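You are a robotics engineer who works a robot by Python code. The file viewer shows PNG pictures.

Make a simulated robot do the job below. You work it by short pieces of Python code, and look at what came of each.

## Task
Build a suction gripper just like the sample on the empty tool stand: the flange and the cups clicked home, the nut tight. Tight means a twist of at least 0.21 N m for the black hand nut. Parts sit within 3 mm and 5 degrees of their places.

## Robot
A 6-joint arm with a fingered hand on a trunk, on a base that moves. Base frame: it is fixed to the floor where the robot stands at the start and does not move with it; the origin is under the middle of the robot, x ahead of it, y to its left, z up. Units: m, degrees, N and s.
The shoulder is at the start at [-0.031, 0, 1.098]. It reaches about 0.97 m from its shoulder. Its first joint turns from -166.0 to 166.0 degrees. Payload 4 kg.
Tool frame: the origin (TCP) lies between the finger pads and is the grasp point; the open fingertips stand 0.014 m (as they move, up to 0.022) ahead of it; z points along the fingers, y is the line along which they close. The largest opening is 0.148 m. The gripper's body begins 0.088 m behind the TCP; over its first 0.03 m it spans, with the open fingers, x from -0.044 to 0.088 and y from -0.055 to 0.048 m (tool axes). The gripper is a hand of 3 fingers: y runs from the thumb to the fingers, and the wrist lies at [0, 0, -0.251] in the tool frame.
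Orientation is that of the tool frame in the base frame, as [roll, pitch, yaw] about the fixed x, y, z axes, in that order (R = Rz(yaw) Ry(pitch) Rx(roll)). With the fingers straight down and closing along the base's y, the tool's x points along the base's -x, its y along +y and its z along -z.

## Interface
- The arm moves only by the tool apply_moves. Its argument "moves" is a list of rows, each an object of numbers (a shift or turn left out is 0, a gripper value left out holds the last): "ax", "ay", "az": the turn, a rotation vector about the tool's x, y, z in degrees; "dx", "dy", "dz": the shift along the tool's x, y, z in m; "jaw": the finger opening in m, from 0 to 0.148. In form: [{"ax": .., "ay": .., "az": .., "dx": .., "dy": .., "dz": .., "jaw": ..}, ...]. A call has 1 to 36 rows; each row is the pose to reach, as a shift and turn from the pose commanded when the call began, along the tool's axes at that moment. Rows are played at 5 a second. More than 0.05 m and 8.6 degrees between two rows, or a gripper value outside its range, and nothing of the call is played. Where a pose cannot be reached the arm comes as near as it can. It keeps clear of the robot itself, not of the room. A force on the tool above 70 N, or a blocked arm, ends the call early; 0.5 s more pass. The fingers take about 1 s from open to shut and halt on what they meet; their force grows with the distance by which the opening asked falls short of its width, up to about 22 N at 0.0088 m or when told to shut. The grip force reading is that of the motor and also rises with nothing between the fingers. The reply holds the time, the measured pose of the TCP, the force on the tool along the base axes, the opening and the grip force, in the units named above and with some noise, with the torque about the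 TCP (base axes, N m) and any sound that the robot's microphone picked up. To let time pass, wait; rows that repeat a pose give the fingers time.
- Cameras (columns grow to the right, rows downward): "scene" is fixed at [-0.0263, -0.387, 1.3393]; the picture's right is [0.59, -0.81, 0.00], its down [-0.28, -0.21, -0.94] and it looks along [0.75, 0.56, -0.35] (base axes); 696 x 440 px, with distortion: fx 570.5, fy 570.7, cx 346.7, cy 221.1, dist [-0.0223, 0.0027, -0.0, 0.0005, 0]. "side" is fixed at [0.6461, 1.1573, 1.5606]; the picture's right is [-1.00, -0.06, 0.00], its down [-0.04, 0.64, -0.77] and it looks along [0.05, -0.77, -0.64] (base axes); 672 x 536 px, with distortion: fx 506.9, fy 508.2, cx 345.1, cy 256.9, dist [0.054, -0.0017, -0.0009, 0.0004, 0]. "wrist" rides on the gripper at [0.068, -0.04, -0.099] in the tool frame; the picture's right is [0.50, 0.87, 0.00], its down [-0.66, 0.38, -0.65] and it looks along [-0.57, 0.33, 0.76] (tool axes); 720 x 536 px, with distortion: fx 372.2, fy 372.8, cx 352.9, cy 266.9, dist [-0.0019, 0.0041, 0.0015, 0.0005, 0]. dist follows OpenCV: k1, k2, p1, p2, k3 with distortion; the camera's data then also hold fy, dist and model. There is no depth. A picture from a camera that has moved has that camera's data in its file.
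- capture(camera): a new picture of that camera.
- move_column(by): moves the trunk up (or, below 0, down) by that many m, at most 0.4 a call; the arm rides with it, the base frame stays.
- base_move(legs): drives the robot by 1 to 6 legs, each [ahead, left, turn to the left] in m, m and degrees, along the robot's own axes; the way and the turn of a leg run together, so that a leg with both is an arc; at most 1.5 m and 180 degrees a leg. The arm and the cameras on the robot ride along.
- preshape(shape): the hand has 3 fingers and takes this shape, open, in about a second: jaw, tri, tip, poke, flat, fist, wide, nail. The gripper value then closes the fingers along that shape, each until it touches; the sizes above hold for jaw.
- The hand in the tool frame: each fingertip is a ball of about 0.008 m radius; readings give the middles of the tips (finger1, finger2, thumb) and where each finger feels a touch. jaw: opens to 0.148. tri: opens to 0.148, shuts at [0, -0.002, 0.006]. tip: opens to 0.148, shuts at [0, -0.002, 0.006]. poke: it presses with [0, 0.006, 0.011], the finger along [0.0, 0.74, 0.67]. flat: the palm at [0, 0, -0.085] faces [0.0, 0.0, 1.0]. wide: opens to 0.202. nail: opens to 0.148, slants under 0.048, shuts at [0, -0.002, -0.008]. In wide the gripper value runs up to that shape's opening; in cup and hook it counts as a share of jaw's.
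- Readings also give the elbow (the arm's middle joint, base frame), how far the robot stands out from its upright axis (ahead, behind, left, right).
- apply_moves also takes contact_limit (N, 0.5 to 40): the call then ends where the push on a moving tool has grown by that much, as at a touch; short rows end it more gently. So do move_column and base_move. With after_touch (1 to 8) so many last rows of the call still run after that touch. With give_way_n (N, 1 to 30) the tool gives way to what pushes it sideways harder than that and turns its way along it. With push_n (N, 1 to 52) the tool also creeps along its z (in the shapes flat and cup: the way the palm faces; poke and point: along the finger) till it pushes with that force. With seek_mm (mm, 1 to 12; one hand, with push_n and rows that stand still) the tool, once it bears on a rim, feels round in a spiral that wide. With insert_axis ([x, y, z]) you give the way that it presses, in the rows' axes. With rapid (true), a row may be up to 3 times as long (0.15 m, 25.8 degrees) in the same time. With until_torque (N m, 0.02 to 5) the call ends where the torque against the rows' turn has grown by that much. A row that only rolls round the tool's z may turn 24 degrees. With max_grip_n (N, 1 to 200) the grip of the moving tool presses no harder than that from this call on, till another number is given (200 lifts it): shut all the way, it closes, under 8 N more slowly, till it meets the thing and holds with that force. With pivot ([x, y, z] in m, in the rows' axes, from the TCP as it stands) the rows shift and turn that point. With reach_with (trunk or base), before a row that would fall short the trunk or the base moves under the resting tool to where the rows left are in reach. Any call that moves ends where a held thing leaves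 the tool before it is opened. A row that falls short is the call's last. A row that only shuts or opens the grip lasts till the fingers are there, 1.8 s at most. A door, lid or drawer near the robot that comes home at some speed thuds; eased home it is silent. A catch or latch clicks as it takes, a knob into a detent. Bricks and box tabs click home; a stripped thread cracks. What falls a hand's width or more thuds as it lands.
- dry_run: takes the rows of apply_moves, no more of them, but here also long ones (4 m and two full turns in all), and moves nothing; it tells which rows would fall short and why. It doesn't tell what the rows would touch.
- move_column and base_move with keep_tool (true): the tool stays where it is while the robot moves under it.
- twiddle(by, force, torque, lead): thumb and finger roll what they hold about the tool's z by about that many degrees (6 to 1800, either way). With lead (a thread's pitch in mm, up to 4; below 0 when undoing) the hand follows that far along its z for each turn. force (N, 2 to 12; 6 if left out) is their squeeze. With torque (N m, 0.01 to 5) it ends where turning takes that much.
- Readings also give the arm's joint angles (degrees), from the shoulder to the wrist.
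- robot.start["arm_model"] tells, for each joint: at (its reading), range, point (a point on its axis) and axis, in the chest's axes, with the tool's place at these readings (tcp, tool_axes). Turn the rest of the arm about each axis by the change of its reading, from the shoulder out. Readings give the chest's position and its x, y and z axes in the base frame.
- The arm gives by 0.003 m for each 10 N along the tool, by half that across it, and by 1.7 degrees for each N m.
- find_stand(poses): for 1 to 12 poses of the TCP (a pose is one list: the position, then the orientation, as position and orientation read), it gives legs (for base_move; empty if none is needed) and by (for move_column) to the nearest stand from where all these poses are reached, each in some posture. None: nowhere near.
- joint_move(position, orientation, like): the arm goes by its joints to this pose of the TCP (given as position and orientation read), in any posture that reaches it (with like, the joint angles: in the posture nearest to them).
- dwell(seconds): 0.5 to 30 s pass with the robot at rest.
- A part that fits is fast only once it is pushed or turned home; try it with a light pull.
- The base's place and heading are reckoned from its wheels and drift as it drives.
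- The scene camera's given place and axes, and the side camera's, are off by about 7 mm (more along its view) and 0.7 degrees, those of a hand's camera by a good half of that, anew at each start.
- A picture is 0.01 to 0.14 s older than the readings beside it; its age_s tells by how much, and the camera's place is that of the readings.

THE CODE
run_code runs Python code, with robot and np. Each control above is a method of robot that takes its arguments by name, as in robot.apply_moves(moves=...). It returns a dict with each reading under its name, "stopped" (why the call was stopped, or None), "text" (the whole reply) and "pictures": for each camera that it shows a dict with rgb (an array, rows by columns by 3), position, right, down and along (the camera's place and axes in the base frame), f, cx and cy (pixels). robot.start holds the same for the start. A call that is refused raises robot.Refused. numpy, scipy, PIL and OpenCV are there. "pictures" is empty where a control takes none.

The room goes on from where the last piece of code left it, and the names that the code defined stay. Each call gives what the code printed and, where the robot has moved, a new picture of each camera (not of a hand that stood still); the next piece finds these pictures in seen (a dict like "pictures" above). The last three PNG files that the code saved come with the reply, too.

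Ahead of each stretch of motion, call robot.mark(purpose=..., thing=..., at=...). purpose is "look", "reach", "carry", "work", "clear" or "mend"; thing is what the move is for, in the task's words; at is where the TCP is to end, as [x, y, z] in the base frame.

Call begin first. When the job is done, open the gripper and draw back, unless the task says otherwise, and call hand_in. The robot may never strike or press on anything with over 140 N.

Request:
begin()

```text
The code runs in /workdir/runs/start0.
clock: 0.0
position: [0.4086, 0.1087, 1.116]
orientation: [-180.0, 0.0, -180.0]
force: [0.3, 0.0, 0.2]
moment: [0.0, -0.03, -0.03]
gripper_width: 0.148
finger_force: 0.1
shape: jaw
fingertips: [[0.0711, 0.0411, 0.0066], [-0.0713, 0.0419, 0.0063], [-0.0006, -0.0818, 0.0065]]
joint angles: [-15.6, 3.7, 0.0, 99.1, -2.5, 68.7, -73.7]
elbow: [0.0842, 0.0184, 1.4514]
trunk travel left (down, up): [-0.25, 0.067]
robot x, y, heading: [0.0015, 0.0, -0.0]
stands out: [0.491, 0.293, 0.334, 0.26]
chest position: [-0.0599, 0.001, 1.1032]
chest axes: [[0.988, 0.0, -0.1541], [0.0, 1.0, 0.0], [0.1541, 0.0, 0.988]]
at 0 s; pictures: scene, wrist, side
```

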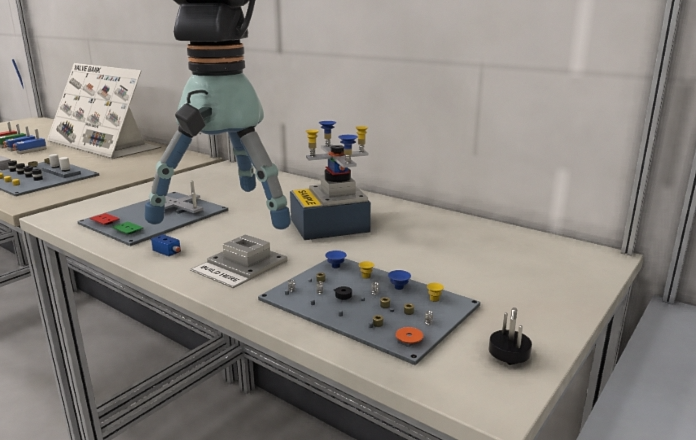

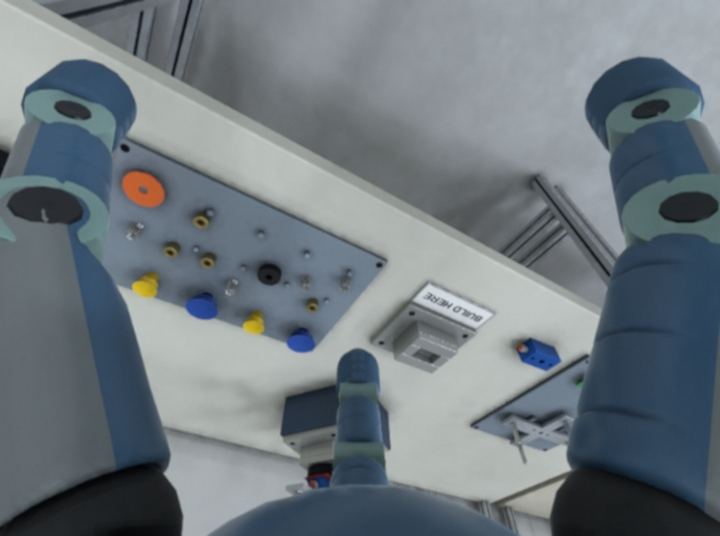

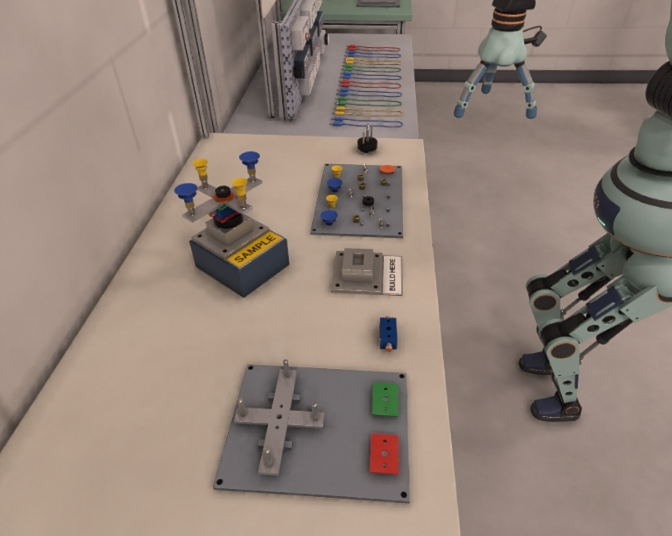

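```python
import cv2, numpy as np, json
from PIL import Image
print(robot.start.keys())
for k,v in robot.start.items():
    if k not in('pictures','text'): print(k,v)
P0=robot.start['pictures']
for k,v in P0.items():
    print(k,{a:b for a,b in v.items() if a!='rgb'})
def crop(p,x0,y0,x1,y1,s,name):
    im=p['rgb'] if isinstance(p,dict) else p
    c=im[y0:y1,x0:x1]
    c=cv2.resize(c,None,fx=s,fy=s,interpolation=cv2.INTER_CUBIC)
    Image.fromarray(c).save(name)
crop(P0['scene'],280,105,400,245,7,'a.png')
crop(P0['side'],160,140,300,300,6,'b.png')
crop(P0['scene'],250,235,550,375,4,'c.png')
```

```text
dict_keys(['stopped', 'text', 'clock', 'position', 'orientation', 'force', 'moment', 'gripper_width', 'finger_force', 'shape', 'fingertips', 'joint angles', 'elbow', 'trunk travel left (down, up)', 'robot x, y, heading', 'stands out', 'chest position', 'chest axes', 'pictures', 'arm_model'])
stopped None
clock 0.0
position [0.4086, 0.1087, 1.116]
orientation [-180.0, 0.0, -180.0]
force [0.3, 0.0, 0.2]
moment [0.0, -0.03, -0.03]
gripper_width 0.148
finger_force 0.1
shape jaw
fingertips [[0.0711, 0.0411, 0.0066], [-0.0713, 0.0419, 0.0063], [-0.0006, -0.0818, 0.0065]]
joint angles [-15.6, 3.7, 0.0, 99.1, -2.5, 68.7, -73.7]
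elbow [0.0842, 0.0184, 1.4514]
trunk travel left (down, up) [-0.25, 0.067]
robot x, y, heading [0.0015, 0.0, -0.0]
stands out [0.491, 0.293, 0.334, 0.26]
chest position [-0.0599, 0.001, 1.1032]
chest axes [[0.988, 0.0, -0.1541], [0.0, 1.0, 0.0], [0.1541, 0.0, 0.988]]
arm_model {'at': [-15.55, 3.65, 0.0, 99.13, -2.55, 68.67, -73.69], 'range': [[-164.0, 164.0], [-84.0, 118.0], [0.0, 0.0], [2.0, 147.0], [-164.0, 164.0], [-115.0, 115.0], [-172.0, 172.0]], 'point': [[0.03, 0.0, -0.1675], [0.03, 0.0, 0.0], [0.0369, 0.0019, 0.1121], [0.0895, 0.0166, 0.3712], [0.2015, 0.0477, 0.3838], [0.4223, 0.1092, 0.3318], [0.4331, 0.1092, 0.2626]], 'axis': [[0.0, 0.0, -1.0], [-0.2682, 0.9634, 0.0], [0.0, 0.0, 0.0], [-0.2682, 0.9634, 0.0], [0.9395, 0.2615, -0.2213], [-0.2774, 0.9598, -0.0433], [0.1544, 0.0, -0.988]], 'slides': [False, False, False, False, False, False, False], 'tcp': [0.461, 0.1092, 0.0841], 'tool_axes': [[-0.988, 0.0001, -0.1544], [0.0001, 1.0, 0.0], [0.1544, 0.0, -0.988]]}
scene {'position': array([-0.0263, -0.387 ,  1.3393]), 'right': array([ 0.5933, -0.805 ,  0.    ]), 'down': array([-0.2811, -0.2072, -0.937 ]), 'along': array([ 0.7543,  0.5559, -0.3492]), 'f': 570.5, 'cx': 346.7, 'cy': 221.1, 'fy': 570.7, 'dist': array([-0.0223,  0.0027, -0.    ,  0.0005,  0.    ]), 'model': 'radial', 'age_s': 0.069}
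wrist {'position': array([0.3406, 0.0698, 1.213 ]), 'right': array([-0.501 ,  0.8655, -0.    ]), 'down': array([0.6544, 0.3788, 0.6545]), 'along': array([ 0.5664,  0.3279, -0.7561]), 'f': 372.2, 'cx': 352.9, 'cy': 266.9, 'fy': 372.8, 'dist': array([-0.0019,  0.0041,  0.0015,  0.0005,  0.    ]), 'model': 'radial', 'age_s': 0.056}
side {'position': array([0.6461, 1.1573, 1.5606]), 'right': array([-0.9982, -0.0606,  0.    ]), 'down': array([-0.0388,  0.6404, -0.7671]), 'along': array([ 0.0464, -0.7656, -0.6416]), 'f': 506.9, 'cx': 345.1, 'cy': 256.9, 'fy': 508.2, 'dist': array([ 0.054 , -0.0017, -0.0009,  0.0004,  0.    ]), 'model': 'radial', 'age_s': 0.044}
at 0 s; pictures: a.png, b.png, c.png
```

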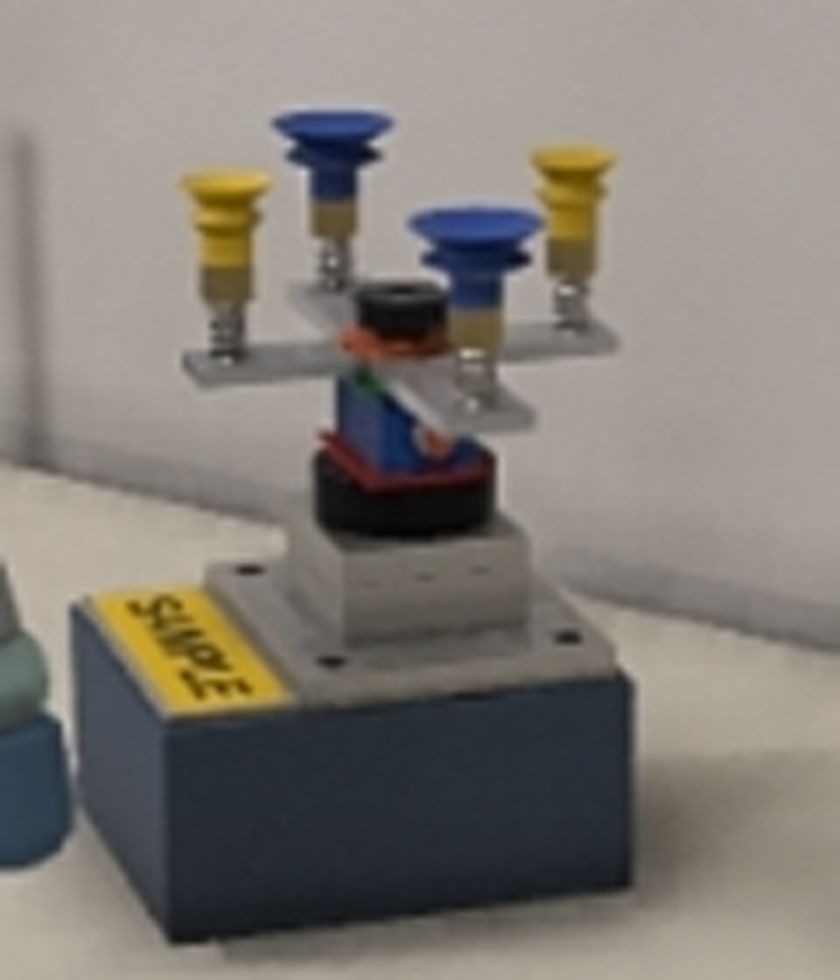

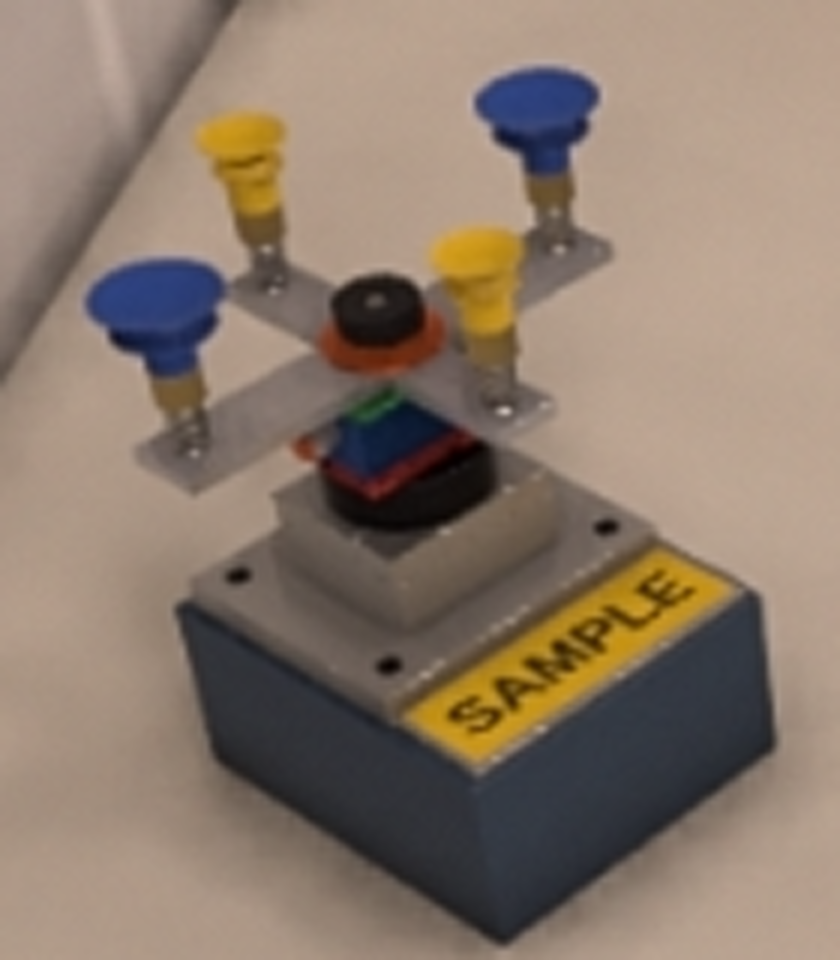

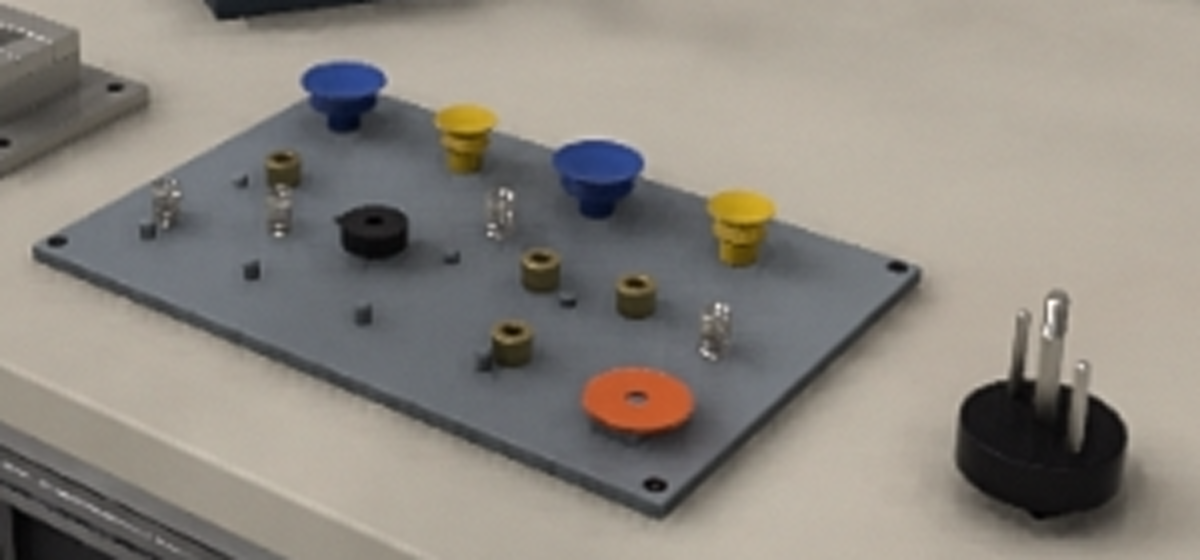

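```python
def avg(cam,n=8):
    ps=[robot.capture(camera=cam)['pictures'][cam] for i in range(n)]
    p=dict(ps[-1]); 
    p['rgb']=np.clip(np.mean([q['rgb'].astype(np.float32) for q in ps],axis=0)+0.5,0,255).astype(np.uint8)
    for k in('position','right','down','along'):
        p[k]=np.mean([q[k] for q in ps],axis=0)
    return p
r=robot.capture(camera='side'); print(r.keys(), r['text'])
S0=avg('scene',12); D0=avg('side',12); W0=avg('wrist',12)
print(robot.capture(camera='side')['text'])
crop(D0,200,300,430,510,5,'a.png')
crop(D0,300,115,420,305,6,'b.png')
crop(S0,70,170,300,295,5,'c.png')
```

```text
dict_keys(['stopped', 'text', 'taken', 'pictures']) taken
taken
at 0 s; pictures: a.png, b.png, c.png
```

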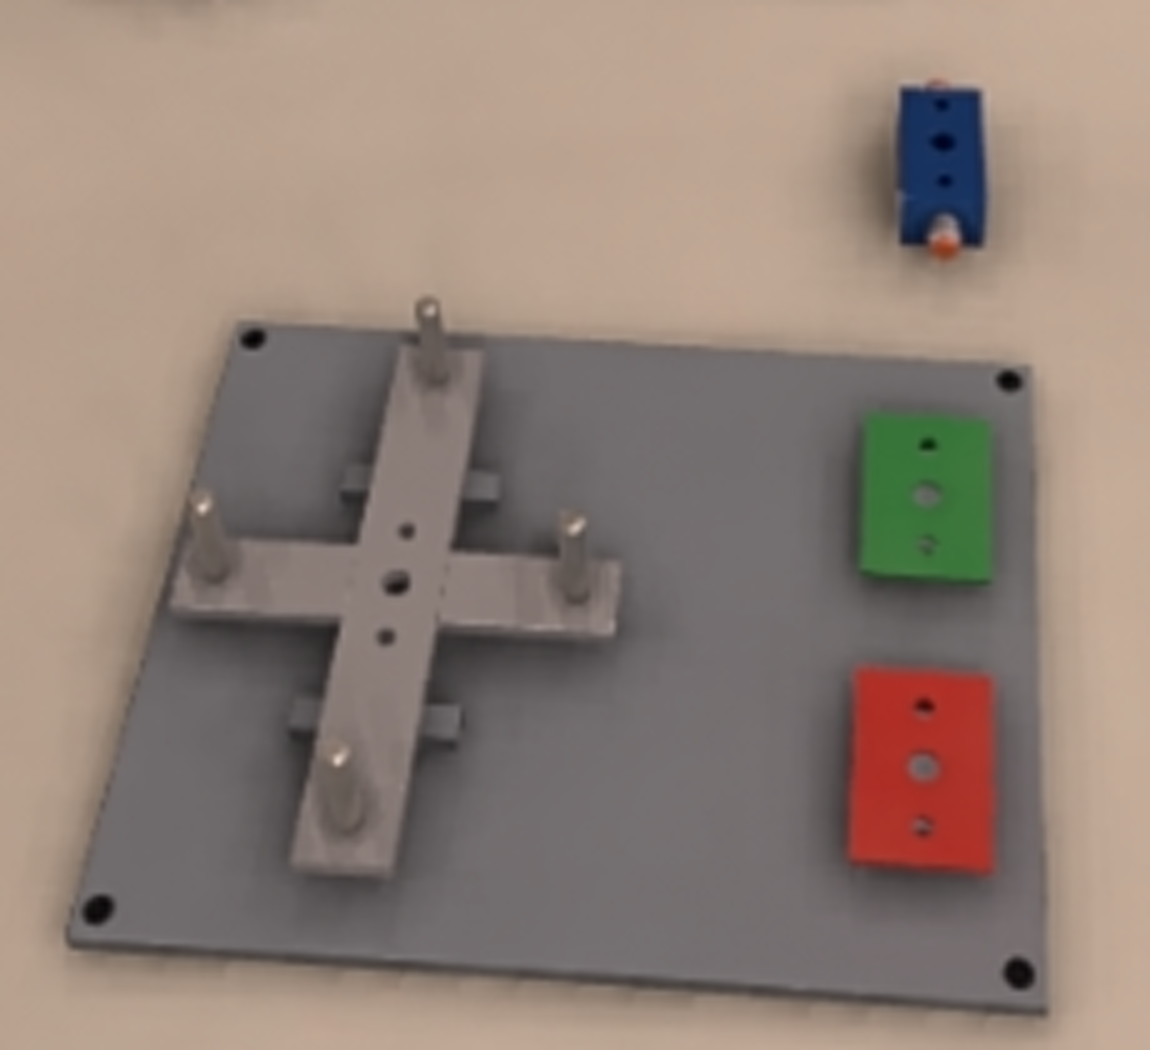

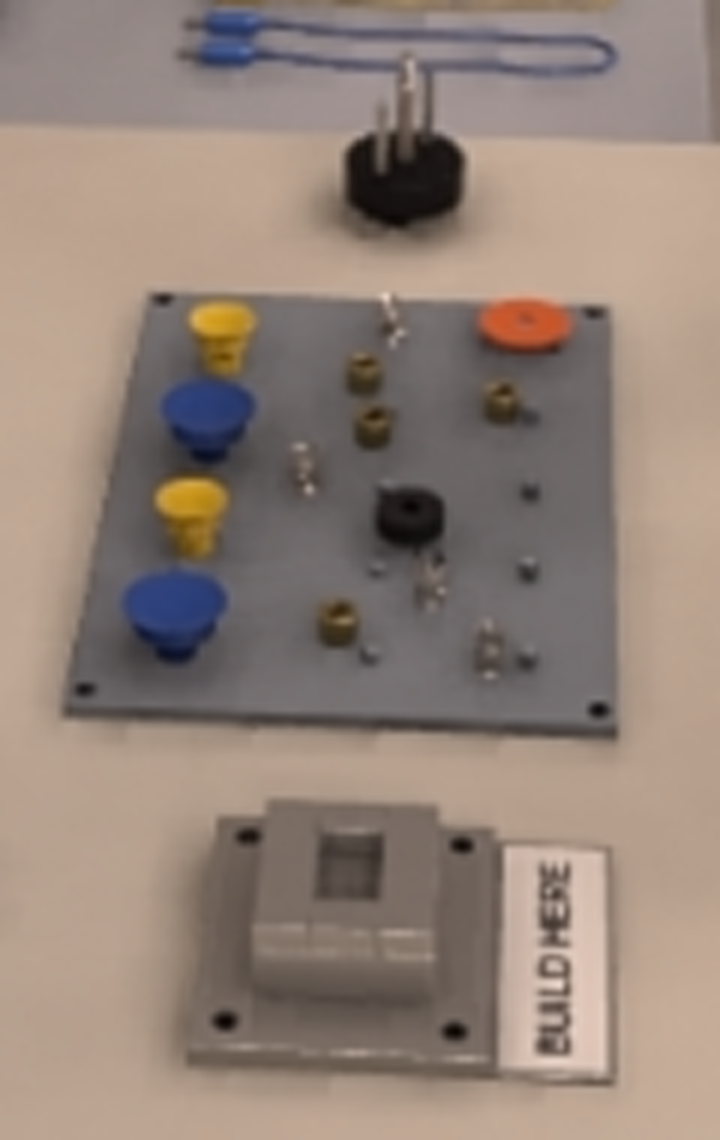

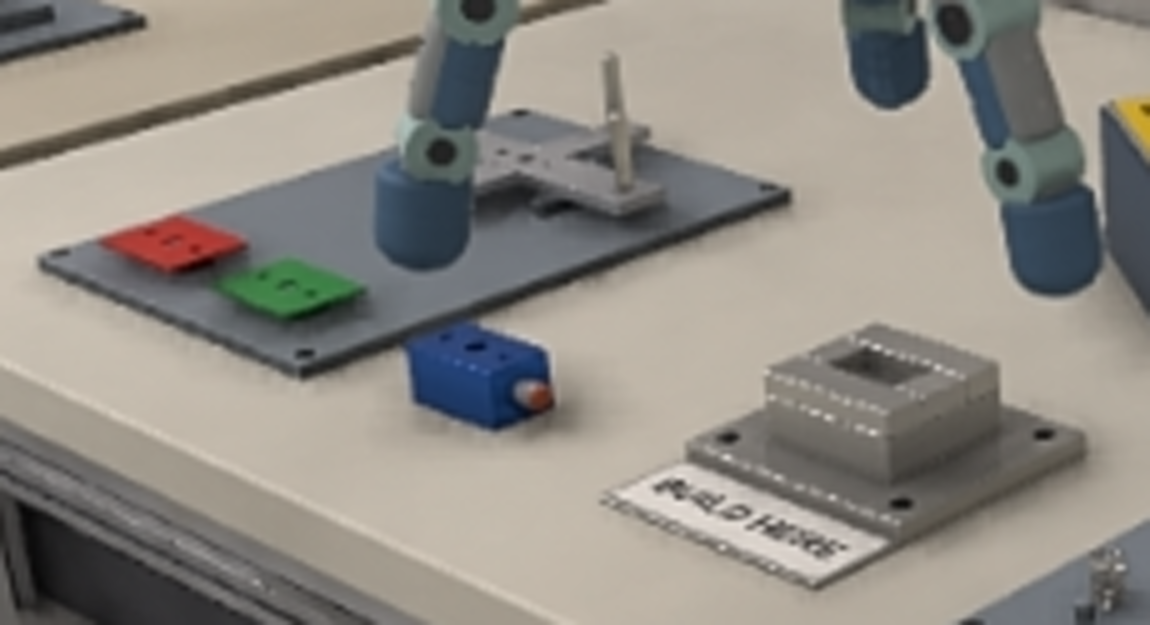

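```python
crop(S0,295,112,380,212,11,'a.png')
crop(D0,168,145,273,255,10,'b.png')
crop(W0,100,130,400,370,4,'c.png')
```

```text
at 0 s; pictures: a.png, b.png, c.png
```

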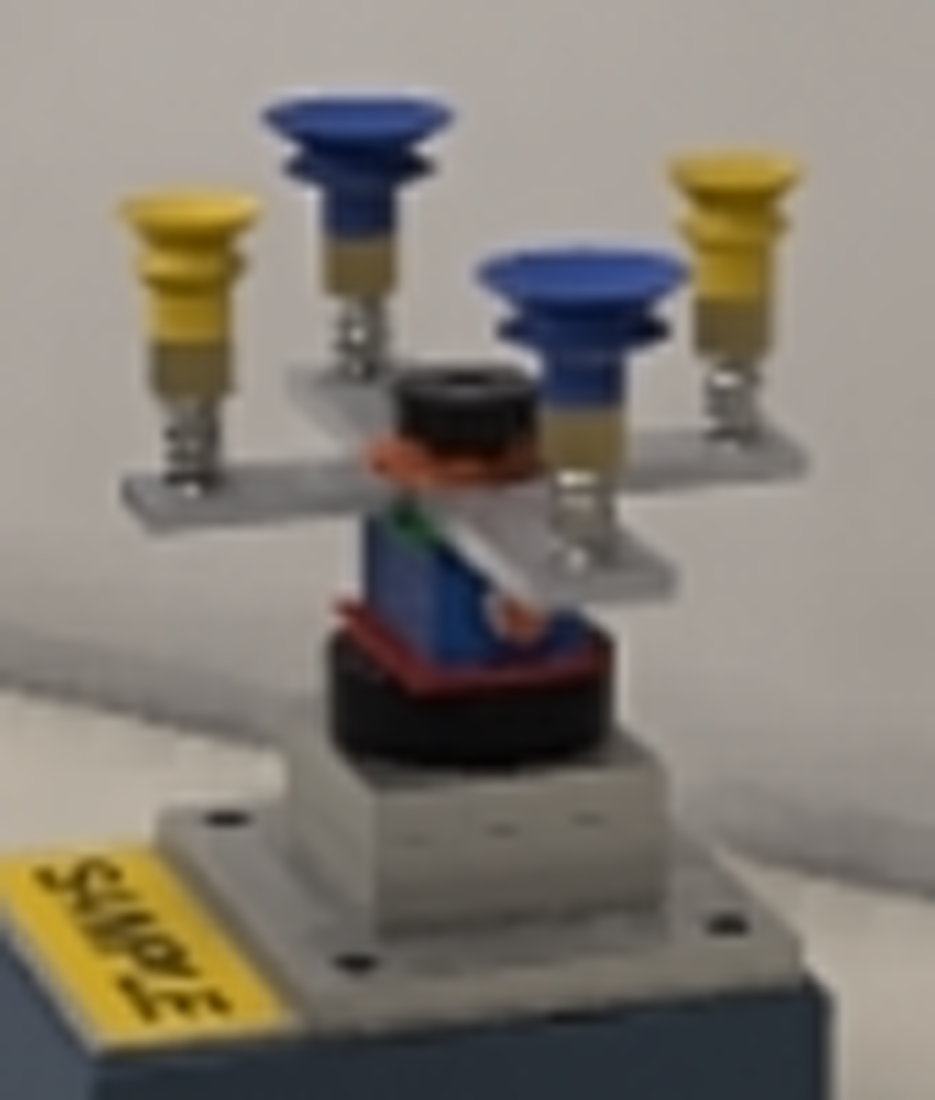

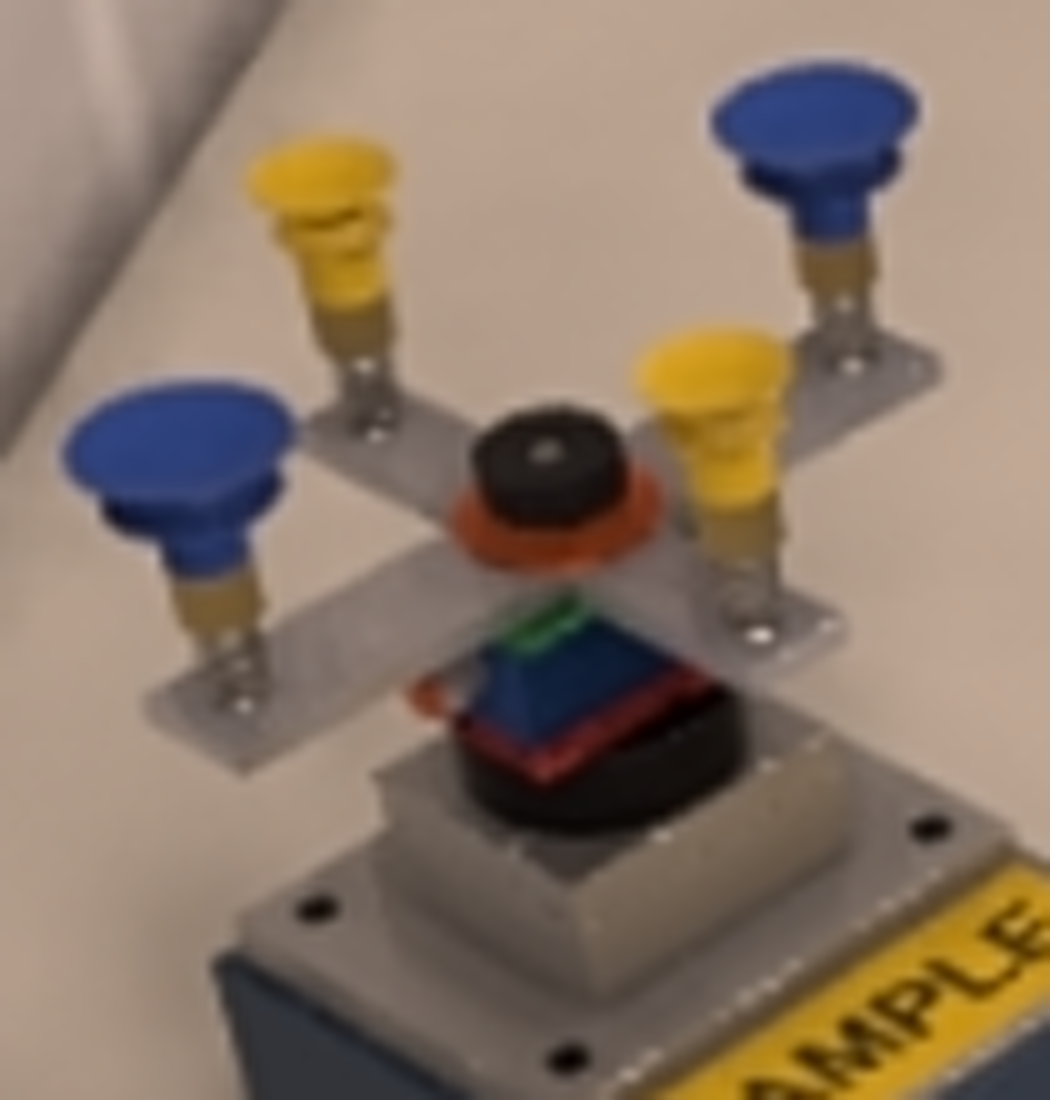

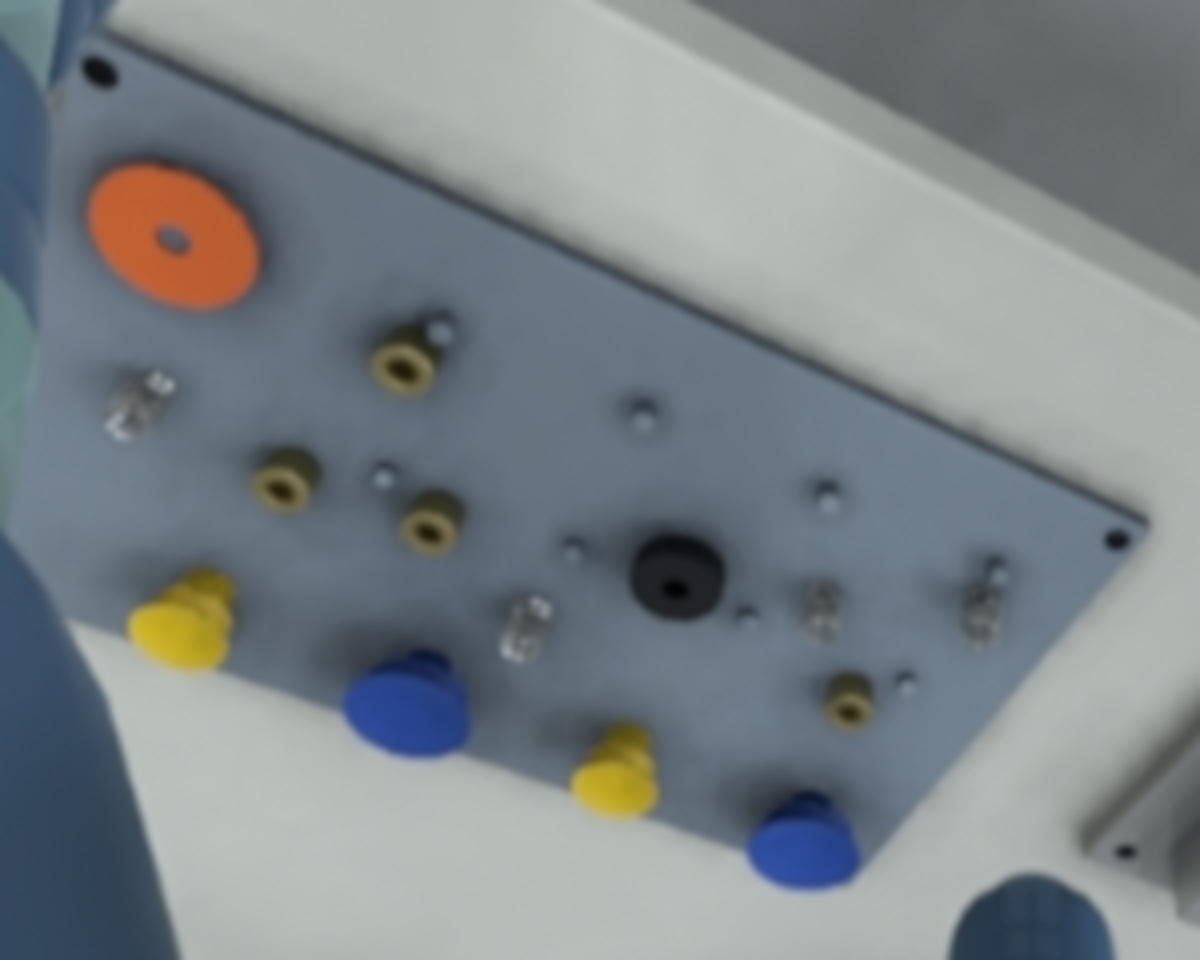

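```python
from scipy.spatial.transform import Rotation as Rot
from scipy.optimize import least_squares
def Kof(p): return np.array([[p['f'],0,p['cx']],[0,p.get('fy',p['f']),p['cy']],[0,0,1.]])
def Rof(p):
    R=np.array([p['right'],p['down'],p['along']],float)
    u,s,vt=np.linalg.svd(R); return u@vt
def proj(p,X):
    X=np.atleast_2d(np.array(X,float)); c=(X-p['position'])@Rof(p).T
    x=c[:,0]/c[:,2]; y=c[:,1]/c[:,2]; k1,k2,p1,p2,k3=p['dist']; r2=x*x+y*y
    d=1+k1*r2+k2*r2*r2+k3*r2**3
    xd=x*d+2*p1*x*y+p2*(r2+2*x*x); yd=y*d+p1*(r2+2*y*y)+2*p2*x*y
    o=np.c_[p['f']*xd+p['cx'],p['fy']*yd+p['cy']]
    return o if len(o)>1 else o[0]
def ray(p,uv):
    n=cv2.undistortPoints(np.array(uv,float).reshape(1,1,2),Kof(p),np.array(p['dist'],float))[0,0]
    d=Rof(p).T@np.array([n[0],n[1],1]); return d/np.linalg.norm(d)
def onz(p,uv,z):
    d=ray(p,uv); return p['position']+d*(z-p['position'][2])/d[2]
def tri(obs):
    A=np.zeros((3,3));b=np.zeros(3)
    for p,uv in obs:
        d=ray(p,uv);M=np.eye(3)-np.outer(d,d);A+=M;b+=M@p['position']
    X=np.linalg.solve(A,b)
    return X,[np.round(proj(p,X)-uv,2) for p,uv in obs]
def blob(p,uv,r=5,dark=True):
    g=p['rgb'].astype(float).mean(2); u,v=uv
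    for it in range(3):
        x0=int(round(u))-r;y0=int(round(v))-r
        w=g[y0:y0+2*r+1,x0:x0+2*r+1]
        if not dark: w=-w
        bg=np.median(w); m=np.clip(bg-w-0.35*(bg-w.min()),0,None)
        n,lab=cv2.connectedComponents((m>0).astype(np.uint8)); l=lab.flat[np.argmax(m)]; m=m*(lab==l)
        yy,xx=np.mgrid[y0:y0+2*r+1,x0:x0+2*r+1]
        u=(m*xx).sum()/m.sum();v=(m*yy).sum()/m.sum()
    return np.array([u,v])
def uc(x0,y0,s,x,y): return np.array([x0+(x+0.5)/s-0.5,y0+(y+0.5)/s-0.5])
np.set_printoptions(precision=4,suppress=True,linewidth=150)
F={
 'tR_nl':{'scene':uc(250,235,4,57,241),'side':uc(300,115,6,598,709),'wrist':uc(100,130,4,1117,540)},
 'tR_nr':{'scene':uc(250,235,4,655,484),'side':uc(300,115,6,595,312),'wrist':uc(100,130,4,99,72)},
 'tR_fr':{'scene':uc(250,235,4,897,266),'side':uc(300,115,6,163,299)},
 'st_nl':{'scene':uc(70,170,5,728,438),'side':uc(300,115,6,455,1031),'wrist':(465,335)},
 'st_nr':{'scene':uc(70,170,5,901,503),'side':uc(300,115,6,462,845),'wrist':(413,312)},
 'st_fr':{'scene':uc(70,170,5,1044,434),'side':uc(300,115,6,248,835),'wrist':uc(100,130,4,1126,852)},
 'tL_nl':{'scene':uc(70,170,5,60,253),'side':uc(200,300,5,1018,972)},
 'tL_nr':{'scene':uc(70,170,5,304,353),'side':uc(200,300,5,1009,380)},
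 'tL_fr':{'scene':uc(70,170,5,768,187),'side':uc(200,300,5,252,338),'wrist':(477,425)},
 'tL_fl':{'scene':uc(70,170,5,520,113),'side':uc(200,300,5,98,909)},
}
C0={'scene':S0,'side':D0,'wrist':W0}
for k,o in F.items():
    for c in o: 
        n=blob(C0[c],o[c],3)
        if np.linalg.norm(n-o[c])>1.5: print('moved',k,c,n,o[c])
        o[c]=n
    print(k,*tri([(C0[c],o[c]) for c in o]))
print('flange top',tri([(S0,uc(250,235,4,1057,296)),(D0,uc(300,115,6,407,58))]))
print('sample nut',tri([(S0,uc(295,112,11,466,379)),(D0,uc(168,145,10,547,450))]))
```

```text
tR_nl [0.5817 0.2433 0.8755] [array([-3.16,  4.27]), array([-0.77, -1.6 ]), array([-1.54,  4.35])]
tR_nr [ 0.5791 -0.0492  0.8735] [array([-4.99,  3.82]), array([-1.12, -0.82]), array([-5.65,  2.32])]
tR_fr [ 0.7737 -0.0545  0.8764] [array([-3.11,  3.77]), array([-1.66, -2.58])]
st_nl [0.6331 0.4233 0.8776] [array([-2.82,  4.75]), array([-1.04, -1.9 ]), array([-0.7 ,  5.05])]
moved st_nr wrist [411.3901 313.1275] (413, 312)
st_nr [0.6317 0.3278 0.8776] [array([-2.99,  4.61]), array([-0.9 , -1.77]), array([-1.2 ,  4.72])]
st_fr [0.7073 0.3271 0.8775] [array([-3.14,  4.92]), array([-0.91, -1.77]), array([-1.6 ,  4.99])]
tL_nl [0.593  0.8316 0.8851] [array([-2.27,  0.61]), array([-3.41, -2.03])]
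moved tL_nr scene [131.9411 241.7405] [130.4 240.2]
tL_nr [0.5906 0.636  0.8791] [array([-2.87,  1.17]), array([-3.28, -2.05])]
moved tL_fr scene [224.0102 210.1023] [223.2 207. ]
moved tL_fr wrist [474.9985 422.4091] (477, 425)
tL_fr [0.8388 0.6286 0.8706] [array([-2.86,  5.03]), array([-0.41, -1.38]), array([-1.62,  6.31])]
tL_fl [0.8437 0.8264 0.8862] [array([-2.96,  1.79]), array([-4.9 , -4.39])]
flange top (array([ 0.6679, -0.1576,  0.945 ]), [array([-3.17,  4.01]), array([-1.3 , -2.29])])
sample nut (array([0.9317, 0.3532, 1.0519]), [array([-2.91,  4.24]), array([-3.15, -5.25])])
at 0 s; pictures: none, as the robot has not moved
```

```python
def tweak(p,d):
    q=dict(p); R=Rot.from_rotvec(d[3:6]).as_matrix()
    q['position']=p['position']+d[:3]
    for k in('right','down','along'): q[k]=R@p[k]
    return q
F['tL_fl']['side']=blob(D0,uc(200,300,5,98,909),5)
F['tL_nl']['side']=blob(D0,uc(200,300,5,1018,972),5)
F['tL_nr']['scene']=uc(70,170,5,304,353);F['tL_fr']['scene']=uc(70,170,5,768,187);F['tL_nl']['scene']=uc(70,170,5,60,253)
F['fl_top']={'scene':uc(250,235,4,1057,296),'side':uc(300,115,6,407,58)}
F['s_nut']={'scene':uc(295,112,11,466,379),'side':uc(168,145,10,547,450)}
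F['washer']={'scene':uc(250,235,4,637,398),'side':uc(300,115,6,526,320),'wrist':uc(100,130,4,172,239)}
F['nut']={'scene':uc(250,235,4,374,220),'side':uc(300,115,6,410,507),'wrist':uc(100,130,4,676,588)}
F['blue']={'scene':uc(70,170,5,476,346),'side':uc(200,300,5,943,142)}
F['green']={'scene':uc(70,170,5,289,286),'side':uc(200,300,5,927,494)}
F['red']={'scene':uc(70,170,5,174,241),'side':uc(200,300,5,924,766)}
F['cross']={'scene':uc(70,170,5,526,158),'side':uc(200,300,5,396,582)}
F['post_r']={'scene':uc(70,170,5,610,56),'side':uc(200,300,5,428,306)}
names=list(F); X0=np.array([tri([(C0[c],F[k][c]) for c in F[k]])[0] for k in names])
cams=['scene','side','wrist']
def res(x):
    cs={c:tweak(C0[c],x[6*i:6*i+6]) for i,c in enumerate(cams)}; X=x[18:].reshape(-1,3); r=[]
    for k,Xi in zip(names,X):
        for c in F[k]: r+=list((proj(cs[c],Xi)-F[k][c])/0.4)
    for i,s in enumerate([1,1,0.55]): r+=list(x[6*i:6*i+3]/(0.005*s))+list(x[6*i+3:6*i+6]/(np.radians(0.5)*s))
    for grp in(['tR_nl','tR_nr','tR_fr','tL_nl','tL_nr','tL_fr','tL_fl'],['st_nl','st_nr','st_fr']):
        z=np.array([X[names.index(k),2] for k in grp]); r+=list((z-z.mean())/0.0003)
    return np.array(r)
s=least_squares(res,np.r_[np.zeros(18),X0.ravel()],loss='soft_l1')
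print(s.cost); 
for i,c in enumerate(cams): print(c,s.x[6*i:6*i+3],np.degrees(s.x[6*i+3:6*i+6]))
C1={c:tweak(C0[c],s.x[6*i:6*i+6]) for i,c in enumerate(cams)}
X1=dict(zip(names,s.x[18:].reshape(-1,3)))
for k in names: print(k,X1[k],[np.round(proj(C1[c],X1[k])-F[k][c],1) for c in F[k]])
zt=X1['tR_nl'][2]-0.004
for uv in[(424,140),(440,320),(460,530)]: print('edge',onz(C1['side'],uv,zt))
for uv in[(520,363),(531,408),(580,412)]: print('foot',onz(C1['side'],uv,0.02))
for z in (0.3,0.4,0.5): print('knee',z,onz(C1['side'],(527,298),z),onz(C1['side'],(545,345),z))
crop(D0,480,0,672,440,2.5,'a.png')
```

```text
30.54448757807687
scene [ 0.0082  0.0067 -0.005 ] [-0.3482  0.7383  0.2759]
side [0.0007 0.003  0.0023] [ 0.1157 -0.1677  0.0709]
wrist [-0.0018 -0.0029  0.0004] [ 0.147  -0.4551 -0.1332]
tR_nl [0.5832 0.2438 0.8681] [array([ 0.2, -0. ]), array([0. , 0.1]), array([ 0.1, -0.1])]
tR_nr [ 0.5799 -0.05    0.8681] [array([-0.,  0.]), array([ 0. , -0.1]), array([-0.,  0.])]
tR_fr [ 0.7739 -0.0518  0.8681] [array([-0.,  0.]), array([-0. , -0.1])]
st_nl [0.6345 0.4247 0.8705] [array([-0.1, -0.3]), array([-0.,  0.]), array([-0.1, -0.2])]
st_nr [0.6334 0.3288 0.8704] [array([ 0.1, -0.3]), array([-0.,  0.]), array([ 0. , -0.2])]
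st_fr [0.7093 0.3282 0.8705] [array([ 0.1, -0.3]), array([0. , 0.1]), array([ 0. , -0.1])]
tL_nl [0.59   0.8295 0.8681] [array([ 0.1, -0.1]), array([0.1, 0. ])]
tL_nr [0.5876 0.6351 0.8681] [array([0.2, 0.1]), array([0.1, 0.1])]
tL_fr [0.8417 0.6328 0.868 ] [array([0.1, 0.2]), array([0.2, 0.1]), array([-0. ,  3.1])]
tL_fl [0.8445 0.8268 0.8681] [array([ 0. , -0.1]), array([0., 0.])]
fl_top [ 0.6685 -0.1541  0.938 ] [array([-0.,  0.]), array([-0.1, -0.1])]
s_nut [0.932  0.3546 1.0404] [array([-0.1,  0.2]), array([-0.1, -0.1])]
washer [ 0.6107 -0.0239  0.8781] [array([-0. , -0.1]), array([-0. ,  0.1]), array([-0., -0.])]
nut [0.6571 0.1313 0.8818] [array([0. , 0.2]), array([ 0.1, -0. ]), array([0. , 0.2])]
blue [0.6102 0.5468 0.8859] [array([-0.,  0.]), array([-0., -0.])]
green [0.6154 0.6865 0.8772] [array([-0.1,  0. ]), array([-0.1, -0. ])]
red [0.6163 0.7771 0.8774] [array([-0.1,  0. ]), array([-0., -0.])]
cross [0.7761 0.7304 0.8819] [array([ 0.1, -0.1]), array([0.1, 0.1])]
post_r [0.7709 0.6745 0.9436] [array([-6.3,  0.4]), array([-0.3, -0.3])]
edge [ 0.5024 -0.2141  0.8641]
edge [0.5127 0.5014 0.8641]
edge [0.5183 0.868  0.8641]
foot [ 0.0704 -0.0938  0.02  ]
foot [0.0726 0.0992 0.02  ]
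foot [-0.0891  0.1029  0.02  ]
knee 0.3 [ 0.0934 -0.1546  0.3   ] [0.0822 0.0564 0.3   ]
knee 0.4 [ 0.1372 -0.0504  0.4   ] [0.1269 0.1438 0.4   ]
knee 0.5 [0.181  0.0537 0.5   ] [0.1716 0.2312 0.5   ]
at 0 s; pictures: a.png
```

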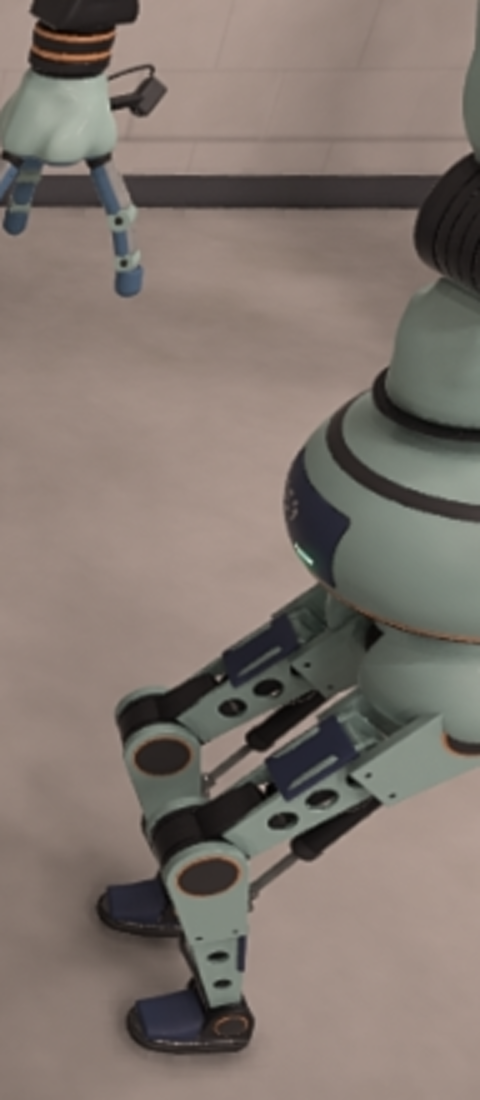

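```python
def Rpsi(psi): return Rot.from_euler('z',psi,degrees=True).as_matrix()@np.diag([-1.,1,-1])
def eul(R): return list(Rot.from_matrix(R).as_euler('xyz',degrees=True))
poses=[[0.668,-0.154,0.885],[0.668,-0.154,0.98],[0.776,0.73,0.885],[0.776,0.73,1.0],[0.616,0.777,0.88],[0.672,0.376,0.92],[0.672,0.376,1.12],[0.75,0.0,0.89]]
print(robot.find_stand(poses=[p+eul(Rpsi(-90)) for p in poses])['text'])
for z in (0.7,0.8,0.9): print('belly',z,onz(C1['side'],(594,205),z))
crop(S0,470,290,550,380,10,'a.png');crop(D0,345,115,390,160,18,'b.png')
```

```text
legs: [[0.45, 0.3, 0.0]]
by: -0.1
belly 0.7 [-0.0075 -0.1455  0.7   ]
belly 0.8 [0.0683 0.0058 0.8   ]
belly 0.9 [0.1441 0.1572 0.9   ]
at 0 s; pictures: scene, wrist, side, a.png, b.png
```

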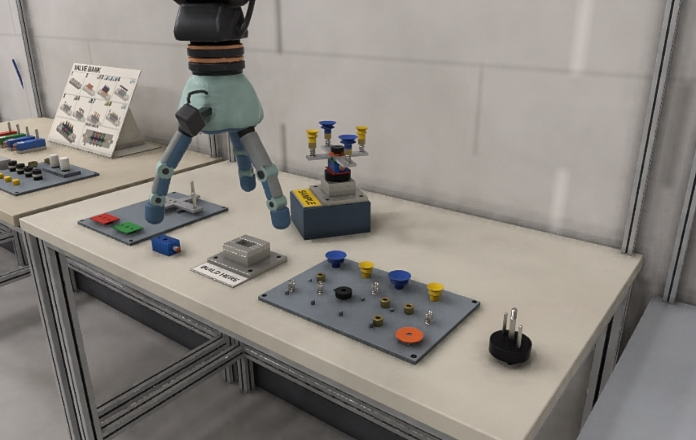

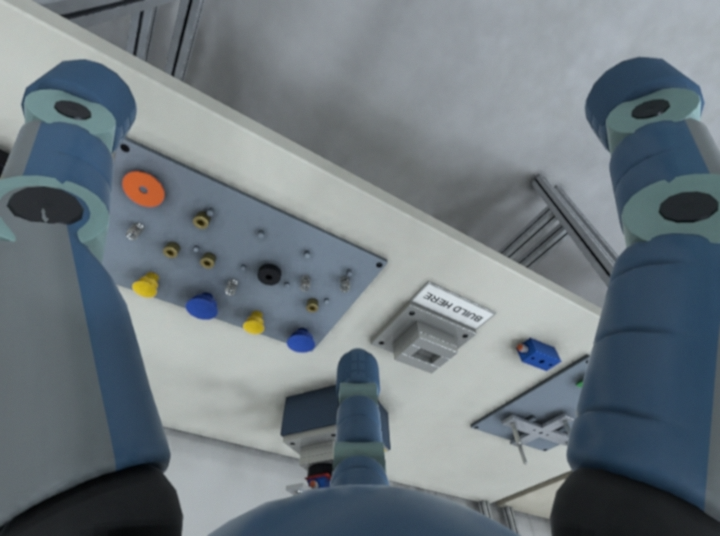

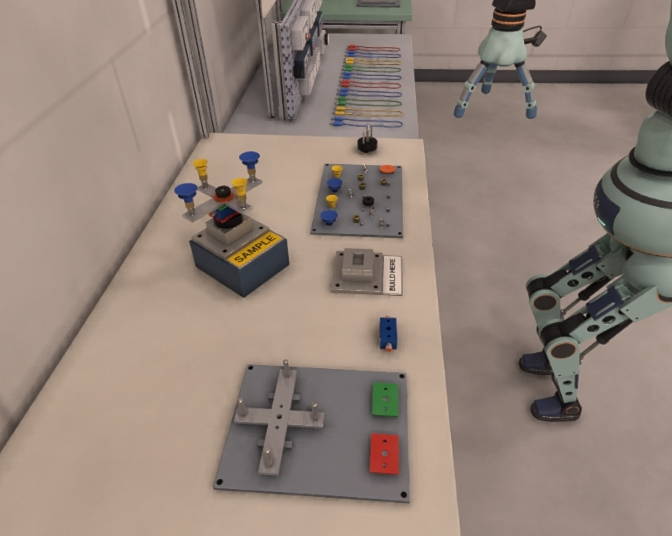

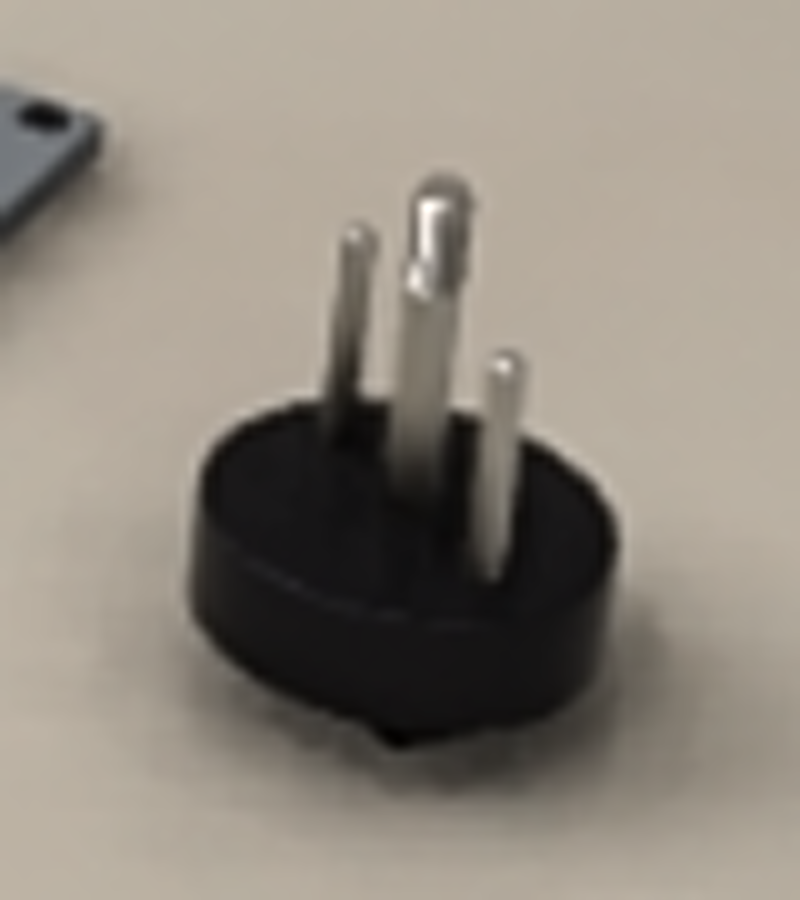

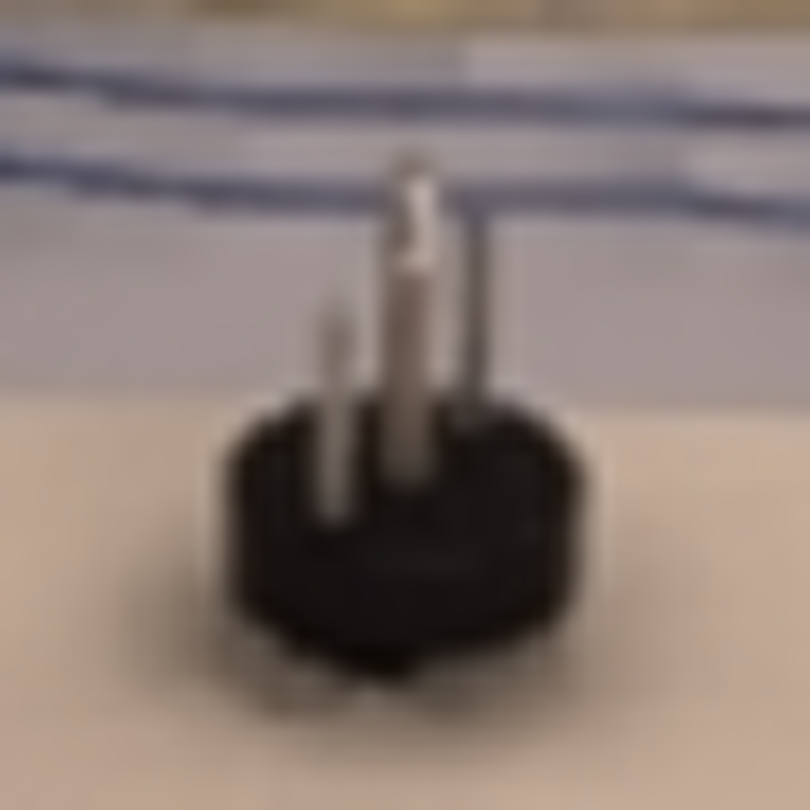

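```python
AM=robot.start['arm_model']
def fk(q,chest_p,chest_R):
    R=np.eye(3);t=np.zeros(3)
    for i in range(7):
        a=np.array(AM['axis'][i]);n=np.linalg.norm(a)
        if n<0.5: continue
        Ri=Rot.from_rotvec(a/n*np.radians(q[i]-AM['at'][i])).as_matrix();p=np.array(AM['point'][i])
        t=t+R@(p-Ri@p);R=R@Ri
    return chest_p+chest_R@(R@np.array(AM['tcp'])+t), chest_R@R@np.array(AM['tool_axes']).T
cp=np.array(robot.start['chest position']);cR=np.array(robot.start['chest axes']).T
print(fk(AM['at'],cp,cR))
def ik(p,R,cp,cR,q0=None):
    idx=[0,1,3,4,5,6];q0=np.array(AM['at'] if q0 is None else q0,float)
    def f(x):
        q=q0.copy();q[idx]=x;pp,RR=fk(q,cp,cR)
        return np.r_[(pp-p)*1000,Rot.from_matrix(RR@R.T).as_rotvec()*300]
    lo=np.array(AM['range'])[idx,0];hi=np.array(AM['range'])[idx,1]
    s=least_squares(f,q0[idx],bounds=(lo,hi));return np.round(s.x,0),round(np.linalg.norm(s.fun),1)
for b in([0.26,0.34,0],[0.3,0.34,0]):
    print(b)
    for p in poses: print(p,*ik(np.array(p),Rpsi(-90),cp+b,cR))
def row_to(p0,R0,p,R,jaw=None):
    d=R0.T@(np.array(p)-p0);a=np.degrees(Rot.from_matrix(R0.T@R).as_rotvec())
    r=dict(dx=float(d[0]),dy=float(d[1]),dz=float(d[2]),ax=float(a[0]),ay=float(a[1]),az=float(a[2]))
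    if jaw is not None:r['jaw']=float(jaw)
    return r
p0=np.array(robot.start['position'])
for p in poses[:5]:
    print(p,robot.dry_run(moves=[row_to(p0,Rpsi(0),np.array(p)-[0.28,0.34,0],Rpsi(-90))])['text'])
```

```text
(array([0.4085, 0.1102, 1.1153]), array([[-0.9999,  0.0001,  0.0003],
       [ 0.0001,  1.    ,  0.    ],
       [-0.0003, -0.    , -0.9999]]))
[0.26, 0.34, 0]
[0.668, -0.154, 0.885] [ 49.  52.  60.   8.  62. -52.] 0.0
[0.668, -0.154, 0.98] [ 50.  47.  55.   7.  73. -52.] 0.0
[0.776, 0.73, 0.885] [-36.  53.  56.  -6.  64.  38.] 0.0
[0.776, 0.73, 1.0] [-37.  47.  49.  -5.  78.  38.] 0.0
[0.616, 0.777, 0.88] [-49.  41.  85.  -9.  49.  55.] 0.0
[0.672, 0.376, 0.92] [ -5.  17. 115.  -1.  38.   6.] 0.0
[0.672, 0.376, 1.12] [ -5.   2. 100.  -1.  69.   5.] 0.0
[0.75, 0.0, 0.89] [ 34.  44.  73.   6.  56. -37.] 0.0
[0.3, 0.34, 0]
[0.668, -0.154, 0.885] [ 52.  48.  69.   8.  58. -56.] 0.0
[0.668, -0.154, 0.98] [ 53.  42.  65.   8.  68. -55.] 0.0
[0.776, 0.73, 0.885] [-38.  47.  68.  -6.  58.  41.] 0.0
[0.776, 0.73, 1.0] [-39.  40.  62.  -6.  71.  41.] 0.0
[0.616, 0.777, 0.88] [-52.  38.  91. -10.  46.  59.] 0.0
[0.672, 0.376, 0.92] [ -5.  13. 123.  -1.  35.   6.] 0.0
[0.672, 0.376, 1.12] [ -6.  -4. 108.  -1.  67.   6.] 0.0
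[0.75, 0.0, 0.89] [ 36.  39.  83.   7.  51. -40.] 0.0
[0.668, -0.154, 0.885] every row is in reach
fingertips at the last pose, as now bent (base frame): [[0.428, -0.422, 0.878], [0.428, -0.564, 0.878], [0.305, -0.493, 0.878]]
[0.668, -0.154, 0.98] every row is in reach
fingertips at the last pose, as now bent (base frame): [[0.428, -0.422, 0.973], [0.428, -0.564, 0.973], [0.305, -0.493, 0.973]]
[0.776, 0.73, 0.885] every row is in reach
fingertips at the last pose, as now bent (base frame): [[0.537, 0.462, 0.878], [0.537, 0.32, 0.878], [0.414, 0.391, 0.878]]
[0.776, 0.73, 1.0] every row is in reach
fingertips at the last pose, as now bent (base frame): [[0.537, 0.462, 0.993], [0.537, 0.32, 0.993], [0.414, 0.391, 0.993]]
[0.616, 0.777, 0.88] every row is in reach
fingertips at the last pose, as now bent (base frame): [[0.377, 0.509, 0.873], [0.377, 0.367, 0.873], [0.254, 0.438, 0.873]]
at 0 s; pictures: scene, wrist, side
```

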